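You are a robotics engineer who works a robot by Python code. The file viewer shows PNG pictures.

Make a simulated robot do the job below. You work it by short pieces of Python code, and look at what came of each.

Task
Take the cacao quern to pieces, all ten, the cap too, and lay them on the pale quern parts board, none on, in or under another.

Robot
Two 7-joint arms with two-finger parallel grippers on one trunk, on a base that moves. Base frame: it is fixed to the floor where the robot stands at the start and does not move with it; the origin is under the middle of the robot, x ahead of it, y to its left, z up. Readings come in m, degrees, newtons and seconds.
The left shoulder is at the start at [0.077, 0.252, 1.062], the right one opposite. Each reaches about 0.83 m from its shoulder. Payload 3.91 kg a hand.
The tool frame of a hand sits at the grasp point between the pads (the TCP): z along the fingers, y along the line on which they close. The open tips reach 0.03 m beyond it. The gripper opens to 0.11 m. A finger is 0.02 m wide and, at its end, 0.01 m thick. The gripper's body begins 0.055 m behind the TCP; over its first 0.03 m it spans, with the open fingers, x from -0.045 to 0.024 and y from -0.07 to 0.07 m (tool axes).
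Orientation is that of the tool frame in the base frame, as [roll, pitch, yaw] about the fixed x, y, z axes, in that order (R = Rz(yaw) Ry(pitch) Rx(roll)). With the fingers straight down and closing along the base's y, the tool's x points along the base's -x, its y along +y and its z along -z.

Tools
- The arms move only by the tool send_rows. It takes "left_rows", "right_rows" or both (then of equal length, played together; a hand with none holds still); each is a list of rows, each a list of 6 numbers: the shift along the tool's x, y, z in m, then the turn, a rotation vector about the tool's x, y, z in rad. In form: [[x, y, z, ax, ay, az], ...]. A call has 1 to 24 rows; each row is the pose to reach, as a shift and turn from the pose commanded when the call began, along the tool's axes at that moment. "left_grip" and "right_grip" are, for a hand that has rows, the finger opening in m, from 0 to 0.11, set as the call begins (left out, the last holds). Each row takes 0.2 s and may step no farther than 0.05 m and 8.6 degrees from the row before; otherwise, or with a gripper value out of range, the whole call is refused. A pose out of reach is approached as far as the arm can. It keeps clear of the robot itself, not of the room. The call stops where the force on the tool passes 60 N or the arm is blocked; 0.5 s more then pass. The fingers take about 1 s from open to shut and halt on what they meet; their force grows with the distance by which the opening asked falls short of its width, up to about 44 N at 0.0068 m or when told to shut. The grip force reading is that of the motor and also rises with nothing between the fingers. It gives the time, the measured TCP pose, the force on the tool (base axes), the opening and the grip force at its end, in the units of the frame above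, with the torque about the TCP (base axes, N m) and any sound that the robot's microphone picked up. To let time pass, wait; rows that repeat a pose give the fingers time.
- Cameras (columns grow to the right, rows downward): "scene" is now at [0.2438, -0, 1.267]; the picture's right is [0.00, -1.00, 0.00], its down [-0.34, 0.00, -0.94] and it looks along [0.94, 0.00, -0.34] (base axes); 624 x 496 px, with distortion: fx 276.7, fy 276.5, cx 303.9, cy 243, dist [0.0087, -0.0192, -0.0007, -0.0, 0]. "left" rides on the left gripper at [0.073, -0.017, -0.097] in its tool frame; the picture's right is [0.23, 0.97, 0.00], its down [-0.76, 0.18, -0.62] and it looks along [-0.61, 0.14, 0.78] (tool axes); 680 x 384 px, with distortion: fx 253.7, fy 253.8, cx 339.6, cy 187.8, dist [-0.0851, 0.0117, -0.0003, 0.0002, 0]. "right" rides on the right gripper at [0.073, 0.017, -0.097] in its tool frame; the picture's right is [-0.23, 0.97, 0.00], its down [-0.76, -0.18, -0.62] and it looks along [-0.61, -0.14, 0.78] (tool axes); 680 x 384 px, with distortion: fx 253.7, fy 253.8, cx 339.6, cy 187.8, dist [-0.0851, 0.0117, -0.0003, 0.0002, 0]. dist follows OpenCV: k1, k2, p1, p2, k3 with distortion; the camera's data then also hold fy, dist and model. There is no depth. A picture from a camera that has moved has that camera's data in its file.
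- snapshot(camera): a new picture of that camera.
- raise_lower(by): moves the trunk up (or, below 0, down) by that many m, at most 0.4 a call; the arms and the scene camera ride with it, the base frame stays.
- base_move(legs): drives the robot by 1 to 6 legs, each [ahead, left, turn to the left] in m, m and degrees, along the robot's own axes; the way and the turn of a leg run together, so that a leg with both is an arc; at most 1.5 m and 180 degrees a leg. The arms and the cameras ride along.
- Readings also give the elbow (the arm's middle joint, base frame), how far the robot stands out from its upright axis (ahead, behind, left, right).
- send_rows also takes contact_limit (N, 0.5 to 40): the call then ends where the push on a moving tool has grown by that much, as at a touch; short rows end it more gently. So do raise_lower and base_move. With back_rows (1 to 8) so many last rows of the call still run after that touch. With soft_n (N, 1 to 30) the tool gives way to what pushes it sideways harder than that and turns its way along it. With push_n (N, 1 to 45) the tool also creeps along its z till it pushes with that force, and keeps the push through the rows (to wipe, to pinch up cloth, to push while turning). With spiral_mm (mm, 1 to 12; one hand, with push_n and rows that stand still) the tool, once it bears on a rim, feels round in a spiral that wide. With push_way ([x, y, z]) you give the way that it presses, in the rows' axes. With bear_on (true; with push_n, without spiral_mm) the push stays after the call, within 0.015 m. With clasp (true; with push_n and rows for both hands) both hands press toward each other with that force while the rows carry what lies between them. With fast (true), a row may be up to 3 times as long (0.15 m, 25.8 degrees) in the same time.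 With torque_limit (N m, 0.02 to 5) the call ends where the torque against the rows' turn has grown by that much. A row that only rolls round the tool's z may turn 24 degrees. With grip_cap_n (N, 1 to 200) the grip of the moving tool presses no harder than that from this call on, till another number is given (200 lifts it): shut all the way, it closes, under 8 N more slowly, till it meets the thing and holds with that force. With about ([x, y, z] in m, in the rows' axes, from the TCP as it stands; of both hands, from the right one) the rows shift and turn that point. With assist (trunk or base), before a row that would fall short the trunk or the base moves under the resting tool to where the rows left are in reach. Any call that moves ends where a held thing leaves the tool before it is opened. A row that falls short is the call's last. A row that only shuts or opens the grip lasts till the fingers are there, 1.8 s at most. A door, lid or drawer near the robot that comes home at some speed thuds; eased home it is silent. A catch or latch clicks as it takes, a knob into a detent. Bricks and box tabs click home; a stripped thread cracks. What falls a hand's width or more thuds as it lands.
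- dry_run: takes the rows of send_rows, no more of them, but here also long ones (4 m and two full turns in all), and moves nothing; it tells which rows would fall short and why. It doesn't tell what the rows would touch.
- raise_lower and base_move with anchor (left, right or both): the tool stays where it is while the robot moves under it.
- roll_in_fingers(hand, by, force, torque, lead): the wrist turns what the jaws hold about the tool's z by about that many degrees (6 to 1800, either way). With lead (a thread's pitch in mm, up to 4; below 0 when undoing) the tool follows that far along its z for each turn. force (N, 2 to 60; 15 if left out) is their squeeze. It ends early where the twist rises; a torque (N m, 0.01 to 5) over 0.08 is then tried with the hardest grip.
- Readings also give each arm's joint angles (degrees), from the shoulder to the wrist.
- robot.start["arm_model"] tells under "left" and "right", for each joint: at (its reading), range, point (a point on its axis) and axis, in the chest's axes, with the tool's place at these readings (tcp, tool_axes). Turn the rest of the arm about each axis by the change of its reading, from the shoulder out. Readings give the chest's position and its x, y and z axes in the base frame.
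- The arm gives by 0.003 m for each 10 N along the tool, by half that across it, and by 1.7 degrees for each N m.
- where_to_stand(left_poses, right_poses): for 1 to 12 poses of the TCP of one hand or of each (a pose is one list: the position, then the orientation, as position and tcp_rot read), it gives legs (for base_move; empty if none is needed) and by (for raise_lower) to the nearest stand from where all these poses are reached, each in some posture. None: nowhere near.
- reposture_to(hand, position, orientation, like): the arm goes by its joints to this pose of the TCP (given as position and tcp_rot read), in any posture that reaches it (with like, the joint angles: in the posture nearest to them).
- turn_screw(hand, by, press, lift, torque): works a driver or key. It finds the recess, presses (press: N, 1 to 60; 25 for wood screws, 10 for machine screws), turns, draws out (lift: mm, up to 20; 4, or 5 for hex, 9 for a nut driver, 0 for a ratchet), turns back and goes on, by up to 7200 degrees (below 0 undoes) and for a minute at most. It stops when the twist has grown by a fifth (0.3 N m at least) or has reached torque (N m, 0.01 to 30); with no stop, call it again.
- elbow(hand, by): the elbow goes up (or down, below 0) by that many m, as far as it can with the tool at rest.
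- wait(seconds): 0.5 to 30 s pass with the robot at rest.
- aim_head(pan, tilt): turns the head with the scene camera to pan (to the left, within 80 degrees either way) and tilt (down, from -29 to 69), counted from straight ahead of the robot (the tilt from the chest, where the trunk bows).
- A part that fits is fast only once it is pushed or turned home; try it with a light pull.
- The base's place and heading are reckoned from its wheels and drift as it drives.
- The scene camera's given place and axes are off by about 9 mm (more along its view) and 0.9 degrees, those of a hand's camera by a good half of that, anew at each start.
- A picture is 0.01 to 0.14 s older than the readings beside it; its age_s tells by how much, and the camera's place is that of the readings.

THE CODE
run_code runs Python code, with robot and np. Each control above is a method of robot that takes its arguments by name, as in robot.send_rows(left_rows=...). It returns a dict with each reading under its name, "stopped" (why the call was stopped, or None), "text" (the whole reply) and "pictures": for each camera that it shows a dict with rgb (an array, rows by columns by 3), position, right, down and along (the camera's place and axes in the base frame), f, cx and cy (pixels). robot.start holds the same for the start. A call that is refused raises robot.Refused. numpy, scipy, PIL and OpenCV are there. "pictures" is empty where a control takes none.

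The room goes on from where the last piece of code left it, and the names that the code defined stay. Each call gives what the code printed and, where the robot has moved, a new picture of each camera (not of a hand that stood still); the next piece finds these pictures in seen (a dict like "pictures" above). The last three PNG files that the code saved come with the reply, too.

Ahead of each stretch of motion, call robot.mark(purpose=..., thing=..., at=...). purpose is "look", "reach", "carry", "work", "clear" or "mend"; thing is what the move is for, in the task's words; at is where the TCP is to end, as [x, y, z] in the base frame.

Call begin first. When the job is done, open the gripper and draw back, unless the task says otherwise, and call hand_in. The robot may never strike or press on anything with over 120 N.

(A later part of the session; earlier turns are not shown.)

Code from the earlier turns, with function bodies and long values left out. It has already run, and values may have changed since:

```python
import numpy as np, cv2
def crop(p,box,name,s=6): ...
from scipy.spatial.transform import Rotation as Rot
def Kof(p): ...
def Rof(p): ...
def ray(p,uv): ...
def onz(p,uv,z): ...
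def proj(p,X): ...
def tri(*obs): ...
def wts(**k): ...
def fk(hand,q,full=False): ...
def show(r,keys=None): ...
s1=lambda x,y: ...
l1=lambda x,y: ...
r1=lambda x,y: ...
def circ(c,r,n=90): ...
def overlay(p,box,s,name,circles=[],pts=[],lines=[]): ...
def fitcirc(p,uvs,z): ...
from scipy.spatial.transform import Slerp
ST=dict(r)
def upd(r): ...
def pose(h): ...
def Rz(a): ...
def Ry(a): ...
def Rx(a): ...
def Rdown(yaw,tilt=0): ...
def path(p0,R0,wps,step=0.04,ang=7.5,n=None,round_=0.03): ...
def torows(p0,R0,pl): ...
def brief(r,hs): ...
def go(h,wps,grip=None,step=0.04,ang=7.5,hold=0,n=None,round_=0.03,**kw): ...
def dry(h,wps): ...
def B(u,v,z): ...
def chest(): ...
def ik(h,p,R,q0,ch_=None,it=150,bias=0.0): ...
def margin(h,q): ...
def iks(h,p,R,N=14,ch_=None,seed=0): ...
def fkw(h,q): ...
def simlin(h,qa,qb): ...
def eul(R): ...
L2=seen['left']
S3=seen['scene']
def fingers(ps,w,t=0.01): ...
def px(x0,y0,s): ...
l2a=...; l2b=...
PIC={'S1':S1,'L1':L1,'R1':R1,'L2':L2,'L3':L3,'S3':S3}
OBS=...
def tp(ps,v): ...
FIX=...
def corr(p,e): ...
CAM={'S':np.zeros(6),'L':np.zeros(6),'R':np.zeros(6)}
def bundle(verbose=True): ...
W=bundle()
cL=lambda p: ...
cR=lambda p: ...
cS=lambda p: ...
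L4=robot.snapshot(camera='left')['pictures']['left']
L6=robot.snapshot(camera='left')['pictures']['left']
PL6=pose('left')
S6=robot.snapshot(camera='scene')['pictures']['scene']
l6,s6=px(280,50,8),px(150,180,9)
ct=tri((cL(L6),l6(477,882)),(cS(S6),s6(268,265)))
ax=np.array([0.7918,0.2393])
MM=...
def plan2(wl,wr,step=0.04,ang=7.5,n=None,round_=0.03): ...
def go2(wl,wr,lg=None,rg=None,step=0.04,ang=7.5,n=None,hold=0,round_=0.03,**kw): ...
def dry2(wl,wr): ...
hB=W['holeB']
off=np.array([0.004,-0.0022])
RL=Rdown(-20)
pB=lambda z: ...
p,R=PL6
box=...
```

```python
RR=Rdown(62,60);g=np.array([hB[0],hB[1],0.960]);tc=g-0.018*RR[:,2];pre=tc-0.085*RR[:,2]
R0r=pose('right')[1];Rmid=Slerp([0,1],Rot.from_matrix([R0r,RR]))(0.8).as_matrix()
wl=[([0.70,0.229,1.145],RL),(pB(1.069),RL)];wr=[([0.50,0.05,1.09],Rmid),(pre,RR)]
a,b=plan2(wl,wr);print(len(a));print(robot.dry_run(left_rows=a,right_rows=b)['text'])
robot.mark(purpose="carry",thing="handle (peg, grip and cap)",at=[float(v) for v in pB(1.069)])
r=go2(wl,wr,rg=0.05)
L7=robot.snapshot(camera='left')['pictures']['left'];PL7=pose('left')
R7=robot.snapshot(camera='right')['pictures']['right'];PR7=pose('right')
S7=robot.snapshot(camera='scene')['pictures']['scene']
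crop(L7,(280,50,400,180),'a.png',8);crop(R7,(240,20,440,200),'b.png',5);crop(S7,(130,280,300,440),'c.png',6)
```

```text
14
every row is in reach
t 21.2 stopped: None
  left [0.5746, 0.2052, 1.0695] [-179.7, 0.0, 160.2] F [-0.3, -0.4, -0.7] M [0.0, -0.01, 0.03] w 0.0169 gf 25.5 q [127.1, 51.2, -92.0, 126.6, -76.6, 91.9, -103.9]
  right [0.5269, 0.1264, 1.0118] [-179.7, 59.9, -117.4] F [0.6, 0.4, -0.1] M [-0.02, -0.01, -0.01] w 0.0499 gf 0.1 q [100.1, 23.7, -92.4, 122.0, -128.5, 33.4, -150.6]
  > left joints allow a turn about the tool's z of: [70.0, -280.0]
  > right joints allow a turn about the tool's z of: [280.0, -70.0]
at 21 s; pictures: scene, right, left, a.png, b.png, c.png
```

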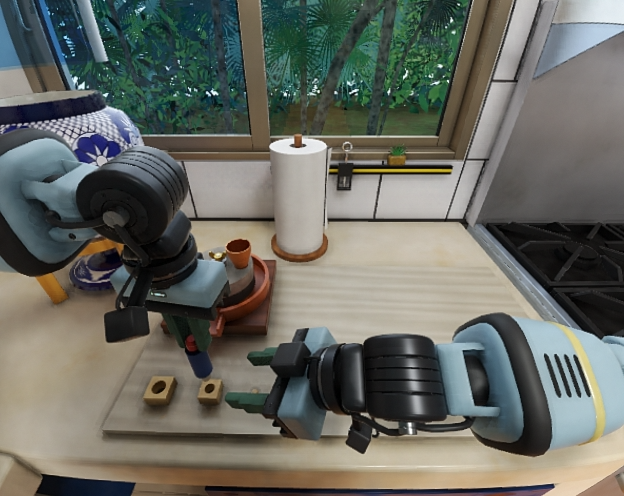

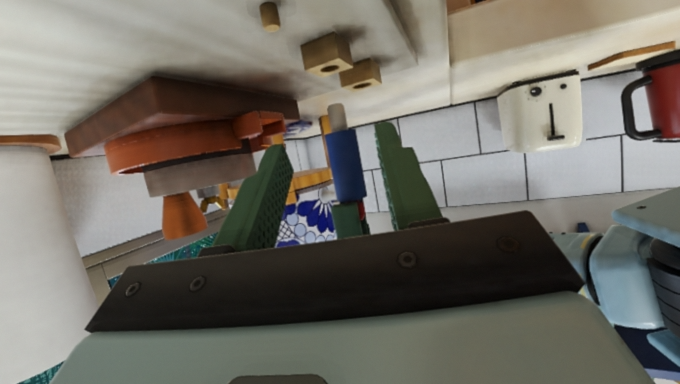

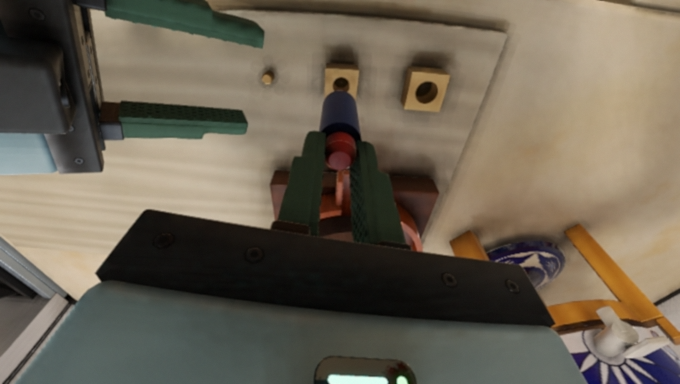

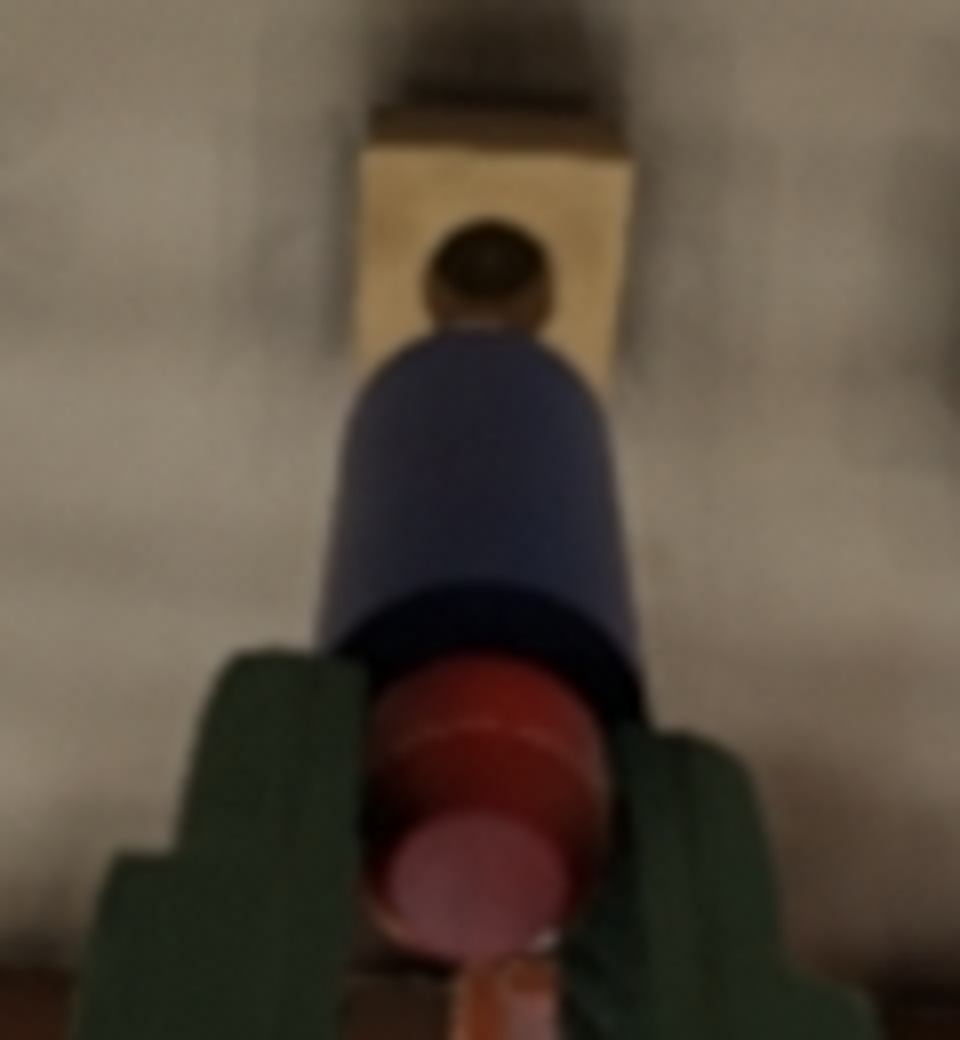

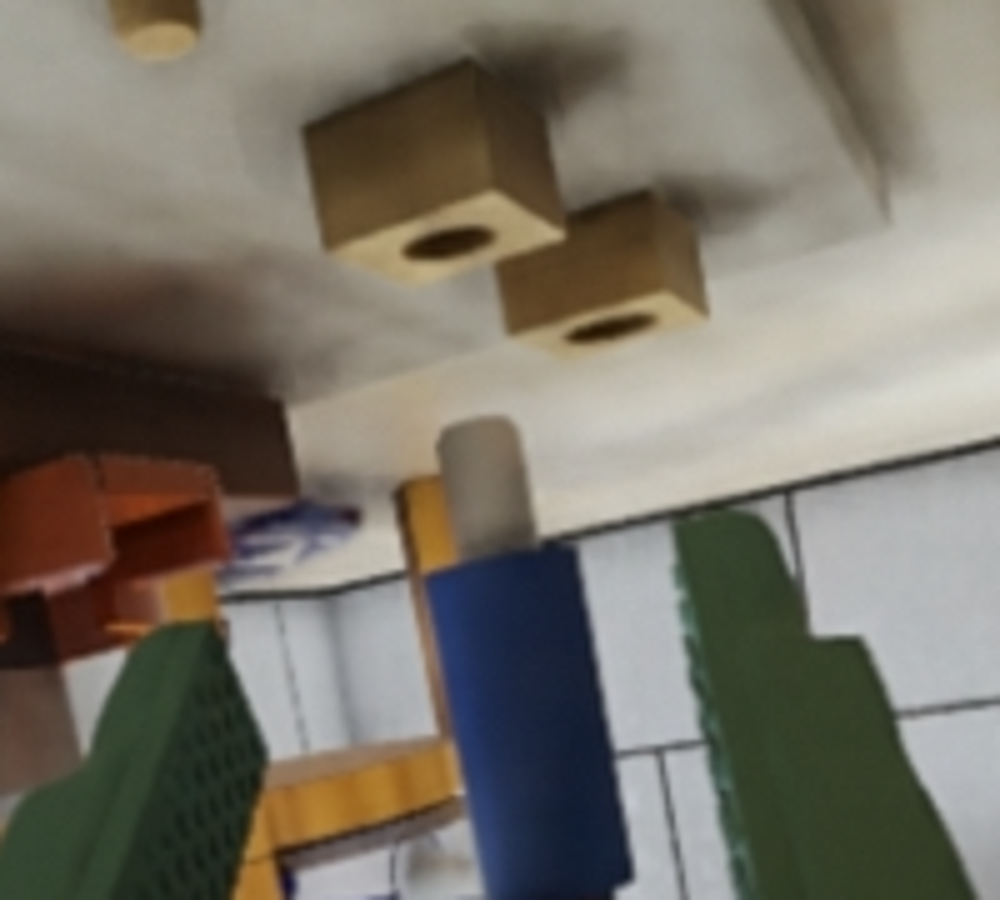

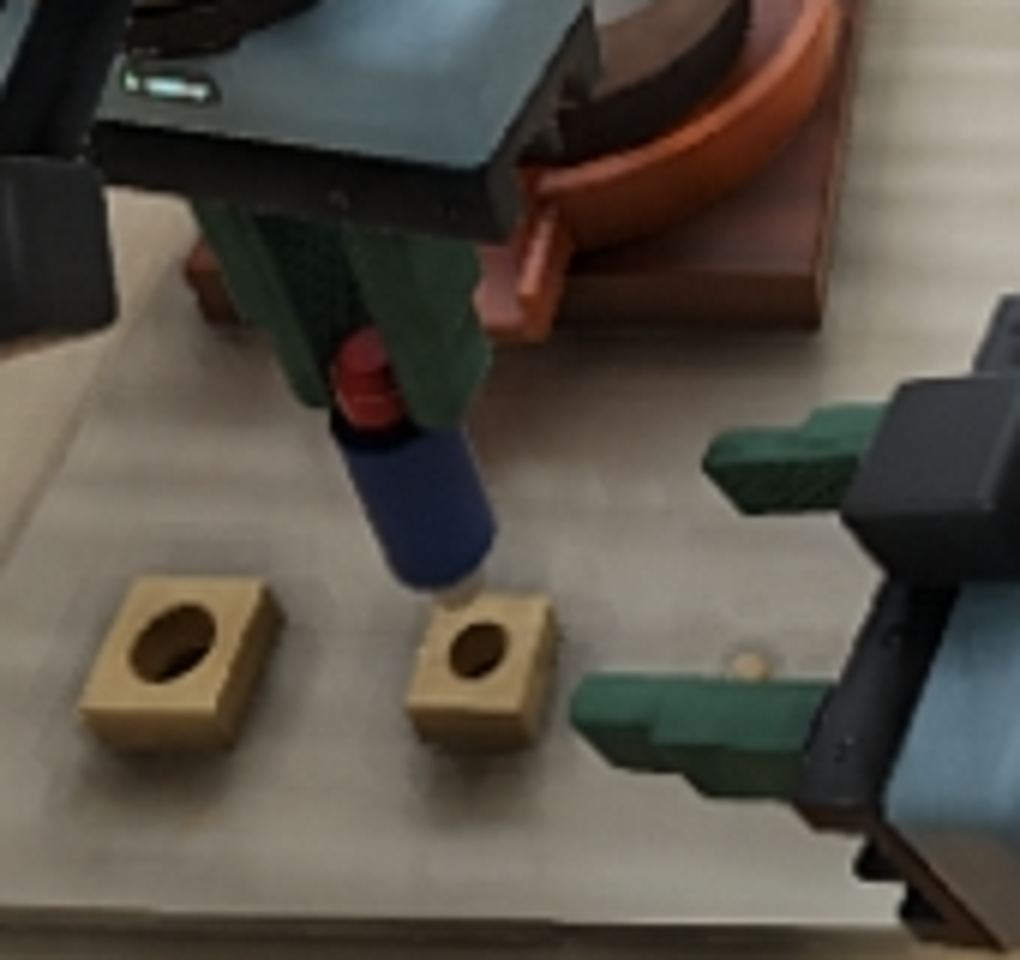

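```python
r7,s7=px(240,20,5),px(130,280,6)
PIC.update(L6=L6,S6=S6,L7=L7,R7=R7,S7=S7,L4=L4)
OBS['holeB'].update(L7=l6(489,282),R7=r7(449,242),S7=s7(479,650))
OBS['holeA'].update(R7=r7(610,327),S7=s7(173,644))
OBS['stub'].update(R7=r7(163,41),S7=s7(750,666))
OBS['nut'].update(L6=l6(35,343),L4=px(260,60,6)(63,342),S6=s6(608,668))
OBS['captop'].update(L4=px(260,60,6)(478,598))
OBS['rhole']={'L6':l6(481,287),'S6':s6(418,756)}
OBS['cap7']={'L7':l6(477,882),'S7':s7(360,350)}
OBS['foot7']={'R7':r7(478,424),'S7':s7(462,592),'L7':l6(483,383)}
crop(L7,(80,0,470,160),'a.png',4)
overlay(cR(R7),(250,100,450,260),6,'b.png',[],[],fingers(PR7,0.0499))
W=bundle()
```

```text
rms 0.5353310746761926
S [ 2.1  5.2 -2.6] [ 0.01 -0.17 -0.08]
L [ 0.6 -1.  -0.1] [-0.4   0.06  0.11]
R [3.  1.7 2.2] [-0.15  0.11 -0.07]
nut [0.7806 0.1943 1.0311] [1.  0.8 1.6]
captop [0.7898 0.2403 1.0793] [1.1 0.8 1.6]
hop [0.7718 0.1529 1.0549] [1.  0.9 1.6]
pFL [0.7016 0.3089 0.9413] [1.3 1.1 2. ]
pFR [0.6677 0.1147 0.9392] [1.1 1.  1.9]
pBL [0.8948 0.2743 0.9404] [2.9 1.3 3.7]
pBR [0.8582 0.0799 0.942 ] [1.9 1.4 2.4]
holeA [0.5844 0.287  0.9316] [0.9 1.  1.6]
holeB [0.5699 0.2083 0.9306] [0.8 0.9 1.6]
stub [0.5576 0.1392 0.9228] [0.9 0.9 1.6]
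rimL [0.696  0.2277 0.9722] [1.  0.9 1.7]
rimR [0.6905 0.1941 0.9713] [1.  0.9 1.7]
rhole [0.7879 0.2406 1.0071] [1.4 1.  2.7]
cap7 [0.5673 0.2078 1.0605] [1.8 0.8 2.8]
foot7 [0.5708 0.2074 0.9598] [0.9 0.9 1.6]
at 21 s; pictures: a.png, b.png
```

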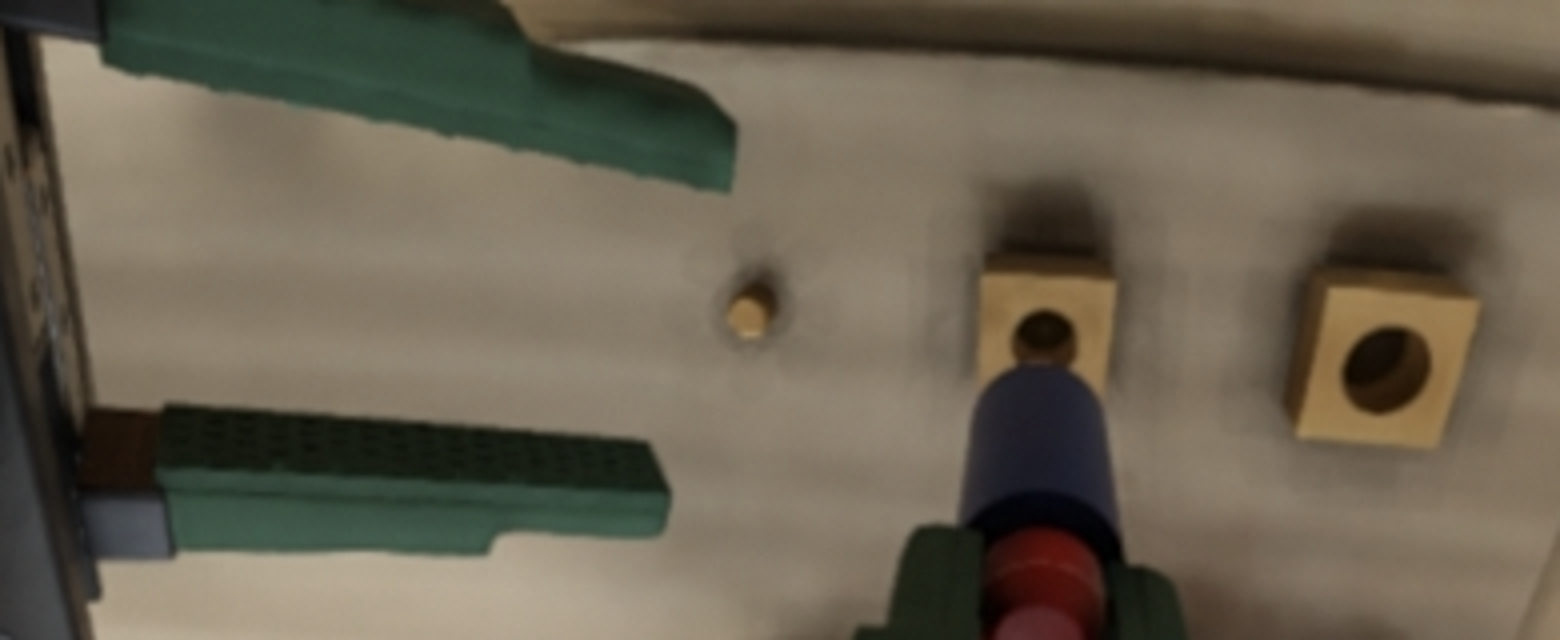

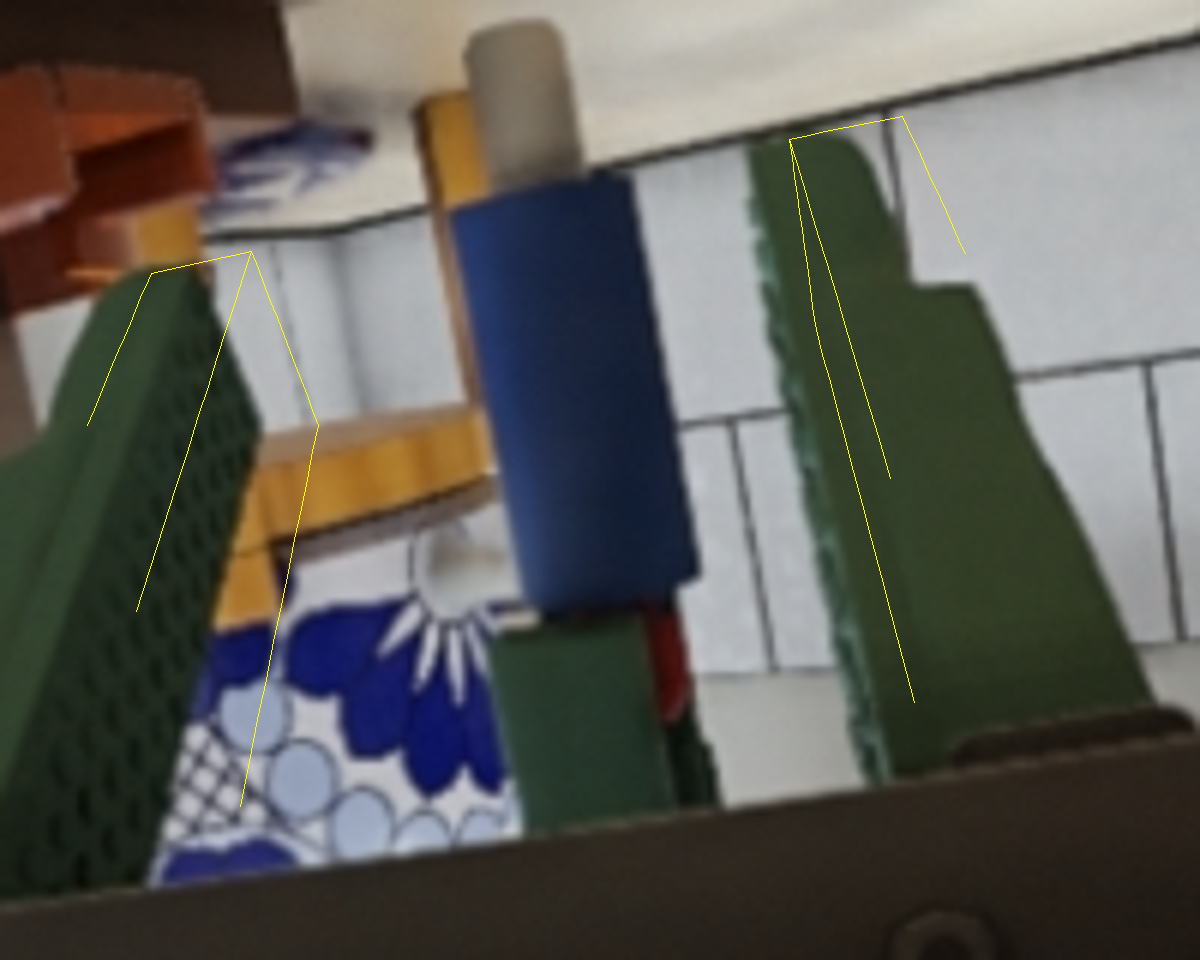

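```python
r7b,l7a=px(250,100,6),px(80,0,4)
FIX+=[('R7',tp(PR7,(0.0095,-0.025,0.0295)),r7b(200,268),1.0),('R7',tp(PR7,(-0.0095,-0.025,0.0295)),r7b(260,430),1.0),('R7',tp(PR7,(0.0095,0.025,0.0295)),r7b(750,145),1.0),
('L7',tp(PR7,(0.0095,-0.025,0.0295)),l7a(648,440),1.5),('L7',tp(PR7,(-0.0095,-0.025,0.0295)),l7a(671,492),1.5),('L7',tp(PR7,(-0.0095,0.025,0.0295)),l7a(731,192),1.5),
('R7',tp(PL7,(-0.0095,-0.0175,0.0295)),r7b(490,638),1.5),('R7',tp(PL7,(0.0095,-0.0175,0.0295)),r7b(645,612),1.5),
('L7',tp(PL7,(0.0095,-0.00845,0.0295)),l6(365,664),1.0),('L7',tp(PL7,(0.0095,0.00845,0.0295)),l6(612,724),1.0)]
OBS['holeA'].update(L7=l7a(1387,370));OBS['stub'].update(L7=l7a(747,317))
W=bundle()
for k,X,uv,s in FIX: print(k,(proj(corr(PIC[k],CAM[k[0]]),X)[0]-uv).round(1))
print('cap in tool',PL7[1].T@(W['cap7']-PL7[0]),'foot in tool',PL7[1].T@(W['foot7']-PL7[0]),'hole-foot',W['holeB']-W['foot7'])
print('board',[onz(cR(R7),r7(*q),0.912) for q in [(472,62),(305,128)]],'top',[onz(cR(R7),r7(*q),W['holeB'][2]) for q in [(494,190),(328,250)]])
hB=W['holeB'];ft=W['foot7']
MM=[(hB,0.0076),(ft,0.007),(ft+[0,0,0.02],0.0128),(ft+[0,0,0.077],0.0128),((*hB[:2],ft[2]),0.007)]
overlay(cR(R7),(280,20,400,220),6,'a.png',MM)
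```

```text
rms 0.691545009216994
S [ 2.   4.3 -3.1] [-0.04 -0.1  -0.05]
L [-0.2 -0.5 -2. ] [-0.35  0.02  0.14]
R [4.4 2.4 3.7] [-0.08  0.13 -0.07]
nut [0.7794 0.1936 1.0325] [0.8 0.7 1.3]
captop [0.789  0.2396 1.0803] [1.  0.6 1.4]
hop [0.7706 0.1522 1.0564] [0.9 0.8 1.3]
pFL [0.7007 0.308  0.9429] [1.1 0.9 1.7]
pFR [0.6664 0.1144 0.9414] [0.9 0.8 1.5]
pBL [0.8932 0.2735 0.9424] [2.9 1.1 3.6]
pBR [0.8566 0.0793 0.9437] [1.8 1.2 2.1]
holeA [0.5836 0.2862 0.9334] [0.7 0.8 1.1]
holeB [0.569  0.2077 0.9326] [0.7 0.7 1. ]
stub [0.5566 0.1391 0.9251] [0.7 0.7 1.1]
rimL [0.6949 0.227  0.9739] [0.9 0.7 1.4]
rimR [0.6893 0.1935 0.9732] [0.9 0.7 1.4]
rhole [0.7868 0.2399 1.0085] [1.2 0.8 2.5]
cap7 [0.5666 0.2073 1.0623] [1.7 0.6 2.6]
foot7 [0.5699 0.2069 0.9615] [0.7 0.7 0.9]
L3 [ 3.1 -0.6]
L3 [-1.3 -2. ]
L2 [3.6 2.6]
R7 [ 1.4 -1. ]
R7 [ 2.6 -0.6]
R7 [-0.6  0.4]
L7 [-2.8 -1.5]
L7 [-2.5 -1.1]
L7 [-4.6 -0.6]
R7 [-0.7  1.1]
R7 [-3.2  2.2]
L7 [0.9 1.6]
L7 [-0.6  0.1]
cap in tool [ 0.0082 -0.0007  0.0072] foot in tool [0.005  0.0006 0.108 ] hole-foot [-0.0009  0.0008 -0.0289]
board [array([0.554 , 0.2008, 0.912 ]), array([0.582 , 0.1943, 0.912 ])] top [array([0.5519, 0.1965, 0.9326]), array([0.5794, 0.1907, 0.9326])]
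at 21 s; pictures: a.png
```

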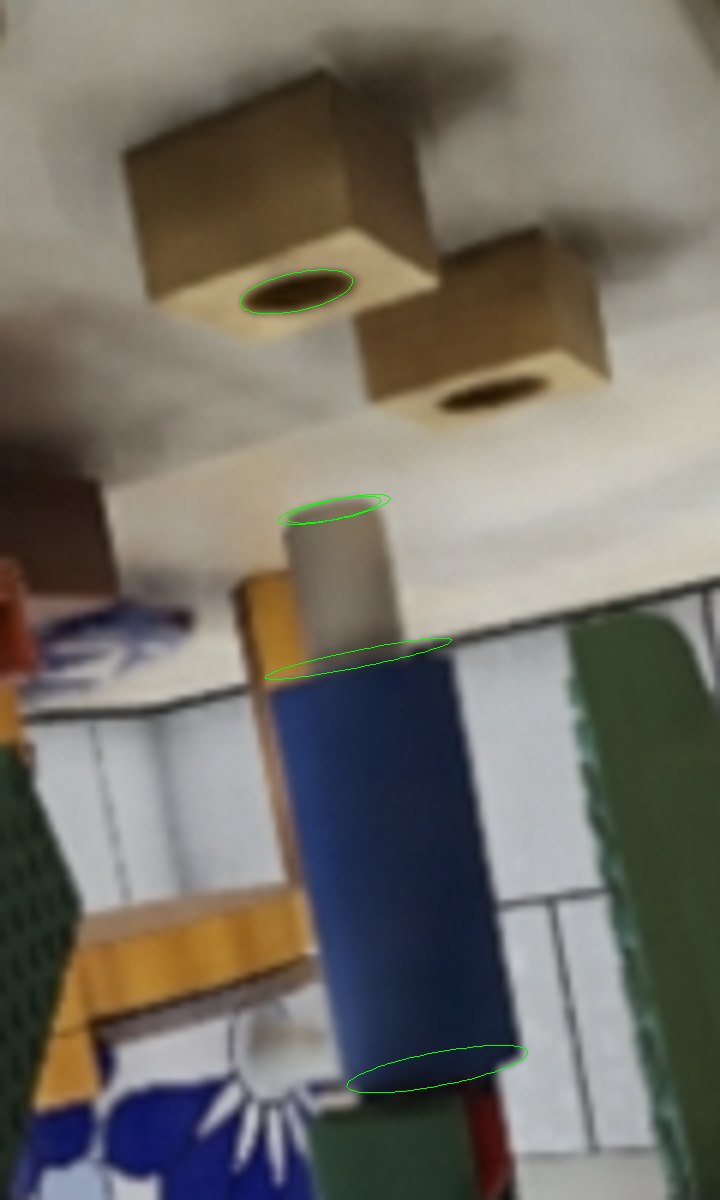

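```python
robot.mark(purpose="carry",thing="handle (peg, grip and cap)",at=[0.5737,0.206,1.0226])
p,R=pose('left');tx=p[:2]+(hB-ft)[:2]
r=go('left',[([*tx,1.045],R)],step=0.012)
r=go('left',[([*tx,1.039],R),([*tx,1.019],R)],step=0.003,contact_limit=4)
R8=robot.snapshot(camera='right')['pictures']['right'];PR8=pose('right')
crop(R8,(260,10,420,190),'a.png',6)
```

```text
t 22.4 stopped: None
  left [0.5732, 0.2071, 1.0442] [-179.7, 0.0, 160.2] F [-0.8, 0.1, -0.5] M [0.0, 0.01, -0.01] w 0.0169 gf 25.9 q [124.3, 51.8, -93.3, 128.0, -80.2, 90.0, -103.4]
  > left joints allow a turn about the tool's z of: [70.0, -280.0]
t 25.1 stopped: stopped in row 9 (left hand): the force on the tool changed by as much as was asked; the commanded pose now lies on the row's line, as far along as the tool got
  left [0.5723, 0.2067, 1.0203] [-179.7, 0.0, 160.2] F [-0.2, -0.2, 0.1] M [-0.01, 0.0, 0.01] w 0.0169 gf 25.6 q [121.4, 51.8, -94.7, 128.6, -83.8, 88.1, -102.9]
  > left joints allow a turn about the tool's z of: [70.0, -270.0]
  > stopped in row 9 (left hand): the force on the tool changed by as much as was asked; the commanded pose now lies on the row's line, as far along as the tool got
at 25 s; pictures: scene, left, a.png
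```

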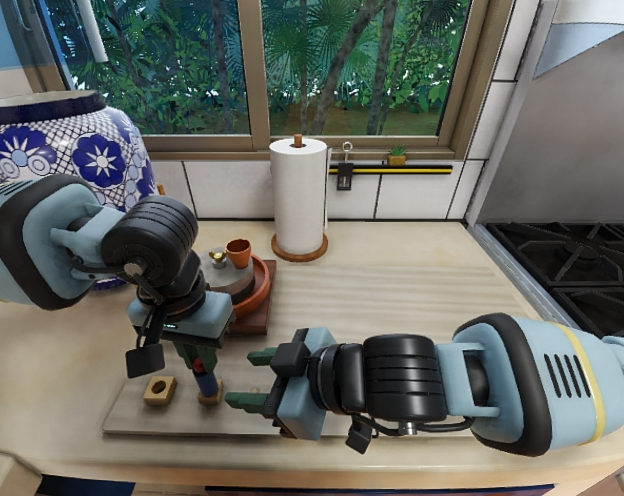

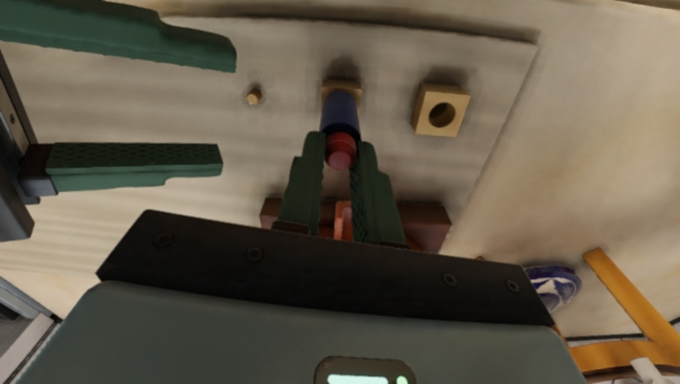

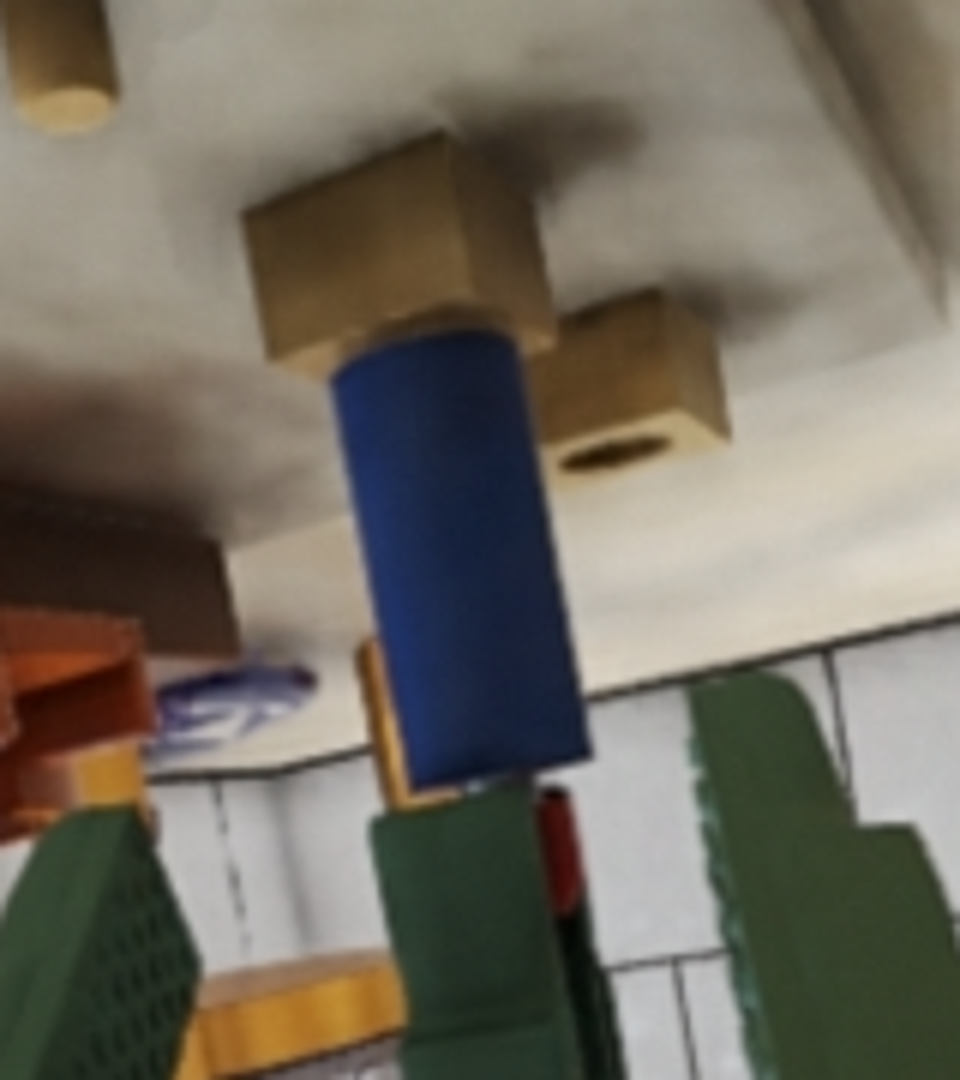

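```python
g=np.array([0.5686,0.2076,0.960]);tc=g-0.018*RR[:,2]
robot.mark(purpose="reach",thing="handle grip (blue sleeve)",at=[float(v) for v in tc])
r=go('right',[(tc-0.03*RR[:,2],RR),(tc,RR)],grip=0.046,step=0.02)
R9=robot.snapshot(camera='right')['pictures']['right'];PR9=pose('right')
L9=robot.snapshot(camera='left')['pictures']['left']
crop(R9,(220,20,460,250),'a.png',4);crop(L9,(180,40,440,220),'b.png',4)
print(PR9[1].T@(g-PR9[0]),r['left_force'])
```

```text
t 26.5 stopped: None
  right [0.5617, 0.1934, 0.9672] [-179.7, 59.9, -117.5] F [-0.7, 0.9, -0.5] M [0.01, -0.04, -0.02] w 0.0459 gf 0.1 q [94.4, 10.6, -93.7, 108.1, -134.1, 32.6, -150.4]
  > right joints allow a turn about the tool's z of: [200.0, -70.0]
[-0.0017  0.0005  0.0173] [0.1, 0.7, -1.3]
at 26 s; pictures: scene, right, a.png, b.png
```

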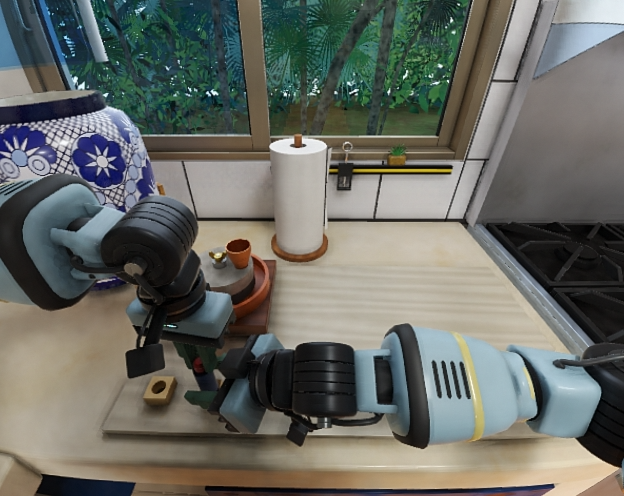

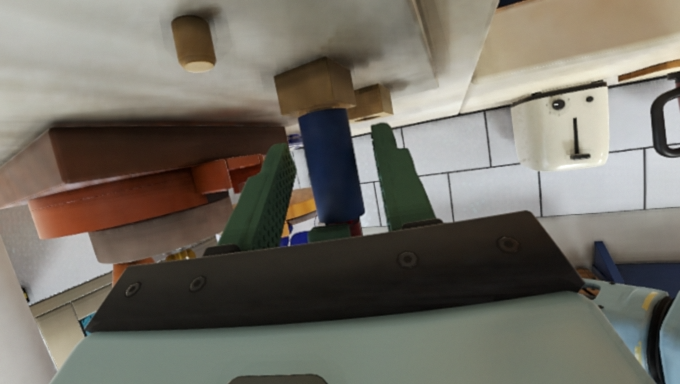

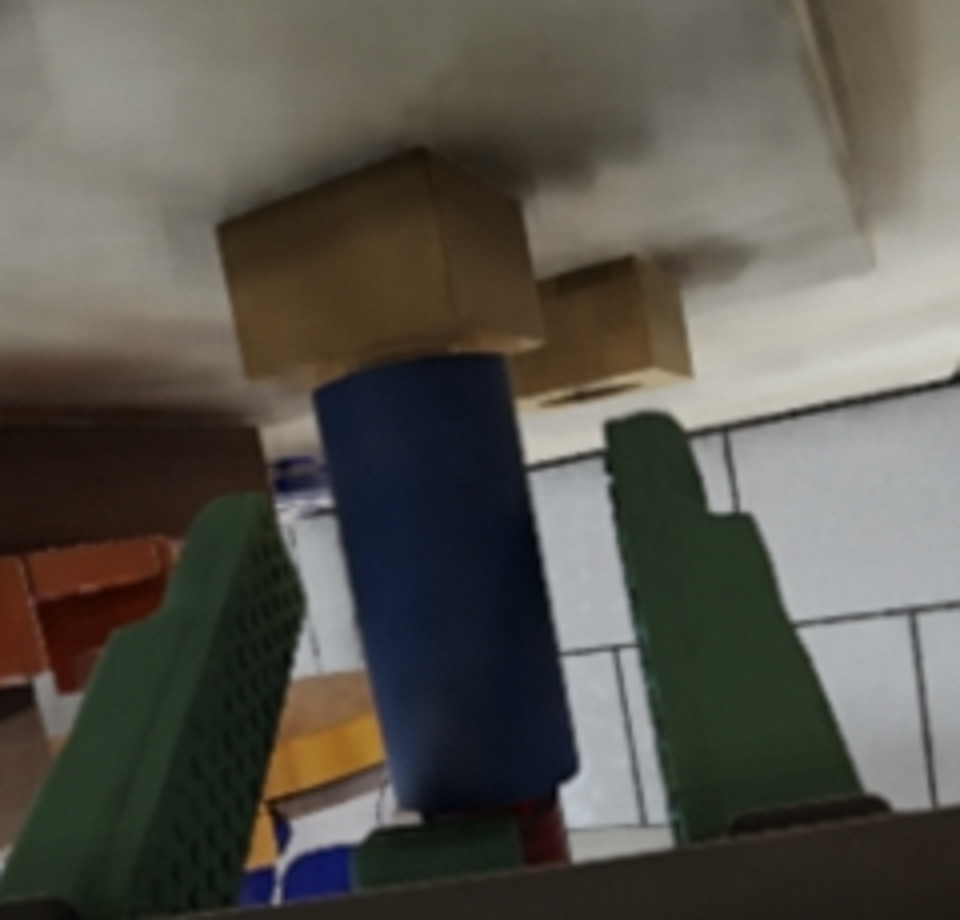

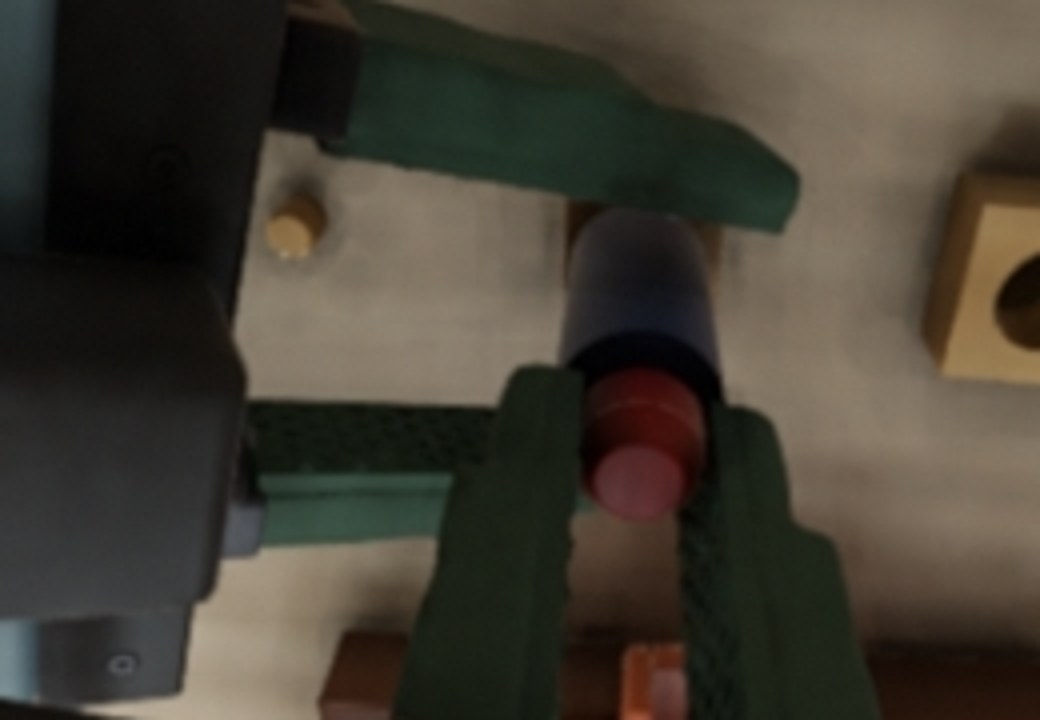

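```python
robot.mark(purpose="reach",thing="handle grip (blue sleeve)",at=[float(v) for v in pose('right')[0]])
r=upd(robot.send_rows(right_rows=[[0]*6],right_grip=0.0,grip_cap_n=40));brief(r,['left','right'])
p,R=pose('left')
robot.mark(purpose="work",thing="cap",at=[float(v) for v in p+[0,0,0.022]])
r=go('left',[(p+[0,0,0.022],R)],step=0.002,grip=0.0,grip_cap_n=40,contact_limit=20);brief(r,['right'])
R10=robot.snapshot(camera='right')['pictures']['right'];L10=robot.snapshot(camera='left')['pictures']['left']
crop(R10,(220,20,460,250),'a.png',4);crop(L10,(240,60,440,220),'b.png',5)
```

```text
t 27.2 stopped: None
  left [0.5723, 0.2067, 1.0202] [-179.7, 0.0, 160.0] F [0.6, -0.5, 0.3] M [-0.02, -0.03, -0.03] w 0.0169 gf 25.7 q [121.4, 51.8, -94.7, 128.6, -83.8, 88.2, -102.9]
  right [0.562, 0.1935, 0.9672] [-179.7, 59.9, -117.5] F [-0.2, -0.4, 0.0] M [0.0, -0.01, 0.01] w 0.023 gf 44.3 q [94.4, 10.6, -93.7, 108.0, -134.1, 32.6, -150.4]
  > right joints allow a turn about the tool's z of: [200.0, -70.0]
t 29.9 stopped: None
  left [0.5726, 0.2044, 1.043] [179.8, -0.1, 160.1] F [0.2, 0.2, -0.5] M [0.0, 0.02, -0.04] w 0.0166 gf 44.0 q [123.5, 51.2, -92.7, 128.1, -80.6, 90.7, -102.7]
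  > left joints allow a turn about the tool's z of: [70.0, -290.0]
  > heard: pop
t 29.9 stopped: None
  right [0.5619, 0.1935, 0.9672] [-179.7, 59.9, -117.5] F [0.1, 0.0, 0.4] M [-0.05, 0.0, -0.05] w 0.023 gf 43.6 q [94.4, 10.6, -93.7, 108.0, -134.1, 32.6, -150.4]
  > left joints allow a turn about the tool's z of: [70.0, -290.0]
  > heard: pop
at 30 s; pictures: scene, right, left, a.png, b.png
```

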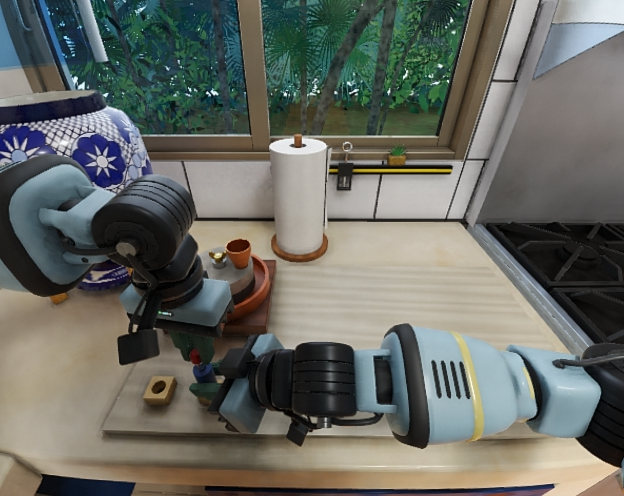

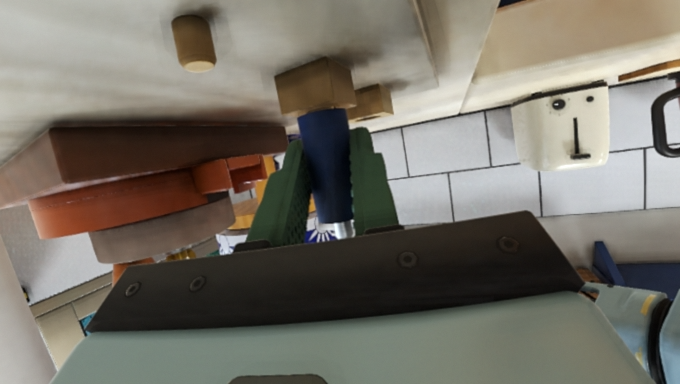

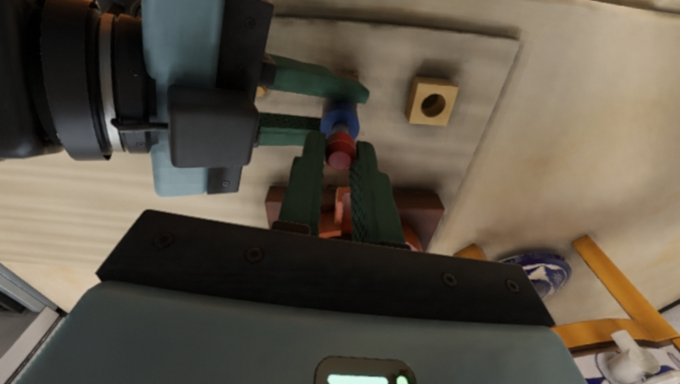

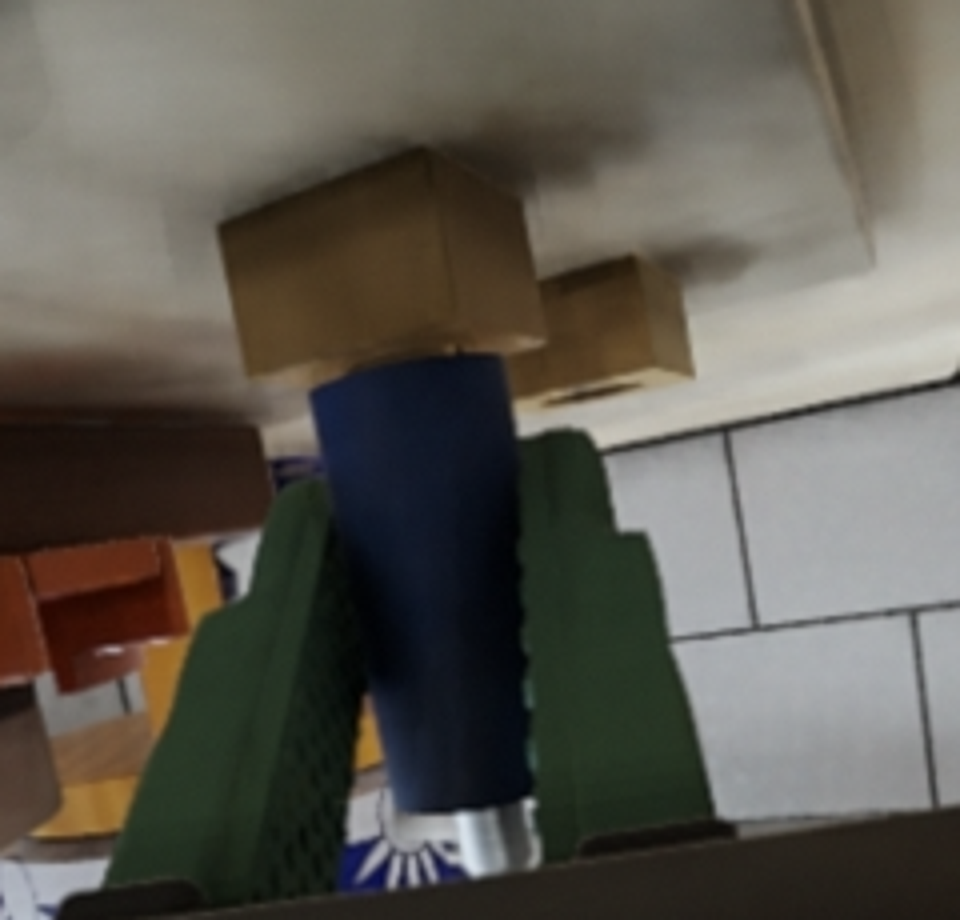

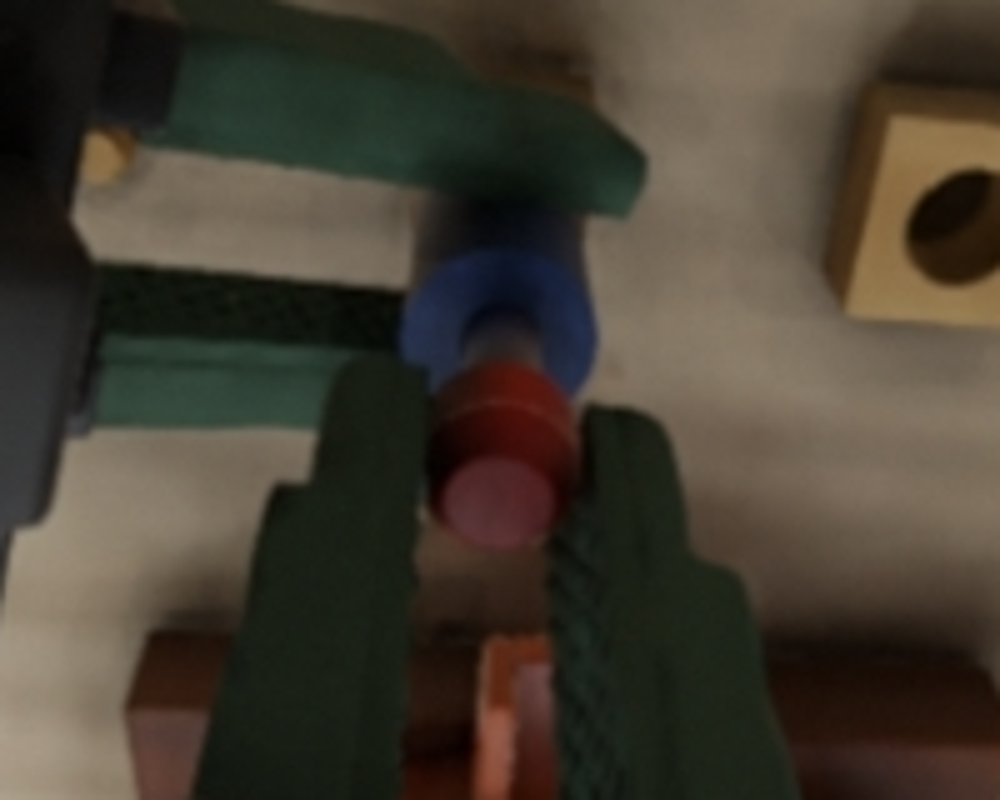

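```python
ZB=0.9125
a=onz(cL(L7),(506.5,34),ZB);b=onz(cL(L7),l7a(700,40),ZB);c_=onz(cL(L2),l2b(1160,905),ZB)
fr=onz(cS(S3),(612,433),ZB);br=onz(cS(S3),(491,266),ZB)
print(a,b,c_,fr,br)
bo=a[:2];d=W['pFR'][:2]-W['pFL'][:2];print(d/np.linalg.norm(d),(fr-a)/np.linalg.norm(fr-a))
bu=np.array([-0.178,-0.984]);bv=np.array([0.984,-0.178])
UV=lambda X:np.array([(X[:2]-bo)@bu,(X[:2]-bo)@bv])
for n,X in [('b',b),('BL',c_),('FR',fr),('BR',br)]+[(k,W[k]) for k in ['pFL','pFR','pBR','holeA','holeB','stub','nut']]: print(n,UV(X))
pc=B(0.045,0.125,0.955);print(pc)
robot.mark(purpose="carry",thing="cap",at=[float(pc[0]),float(pc[1]),0.9435])
p,R=pose('left')
r=go('left',[(p+[0.012,0.018,0.012],RL),([pc[0]-0.004,pc[1]-0.004,1.035],RL),([pc[0],pc[1],0.953],RL)],step=0.03)
r=go('left',[([pc[0],pc[1],0.939],RL)],step=0.002,contact_limit=3)
L11=robot.snapshot(camera='left')['pictures']['left'];crop(L11,(240,60,440,220),'b.png',5)
```

```text
[0.5433 0.3628 0.9125] [0.5006 0.1417 0.9125] [0.9074 0.2975 0.9125] [ 0.3996 -0.3753  0.9125] [ 0.7781 -0.4605  0.9125]
[-0.1747 -0.9846] [-0.191  -0.9816  0.    ]
b [ 0.2252 -0.0026]
BL [-0.0005  0.3699]
FR [ 0.7519 -0.01  ]
BR [0.7684 0.3776]
pFL [0.0259 0.1647]
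pFR [0.2225 0.1654]
pBR [0.2232 0.3588]
holeA [0.0682 0.0533]
holeB [0.148  0.0529]
stub [0.2178 0.0529]
nut [0.1245 0.2625]
[0.6583 0.2963 0.955 ]
t 31.7 stopped: None
  left [0.6581, 0.2973, 0.9518] [-179.8, 0.0, 160.1] F [-0.2, 0.2, -0.8] M [0.0, 0.02, -0.01] w 0.0166 gf 43.5 q [110.5, 65.1, -96.4, 117.1, -93.6, 83.4, -127.2]
  > left joints allow a turn about the tool's z of: [40.0, -300.0]
t 33.7 stopped: stopped in row 7 (left hand): the force on the tool changed by as much as was asked; the commanded pose now lies on the row's line, as far along as the tool got
  left [0.6588, 0.2965, 0.9422] [-179.7, 0.1, 159.9] F [0.1, -0.4, 0.7] M [0.04, 0.01, -0.03] w 0.0166 gf 43.6 q [112.7, 65.0, -99.8, 117.3, -93.8, 81.5, -126.9]
  > left joints allow a turn about the tool's z of: [40.0, -300.0]
  > stopped in row 7 (left hand): the force on the tool changed by as much as was asked; the commanded pose now lies on the row's line, as far along as the tool got
at 34 s; pictures: scene, left, b.png
```

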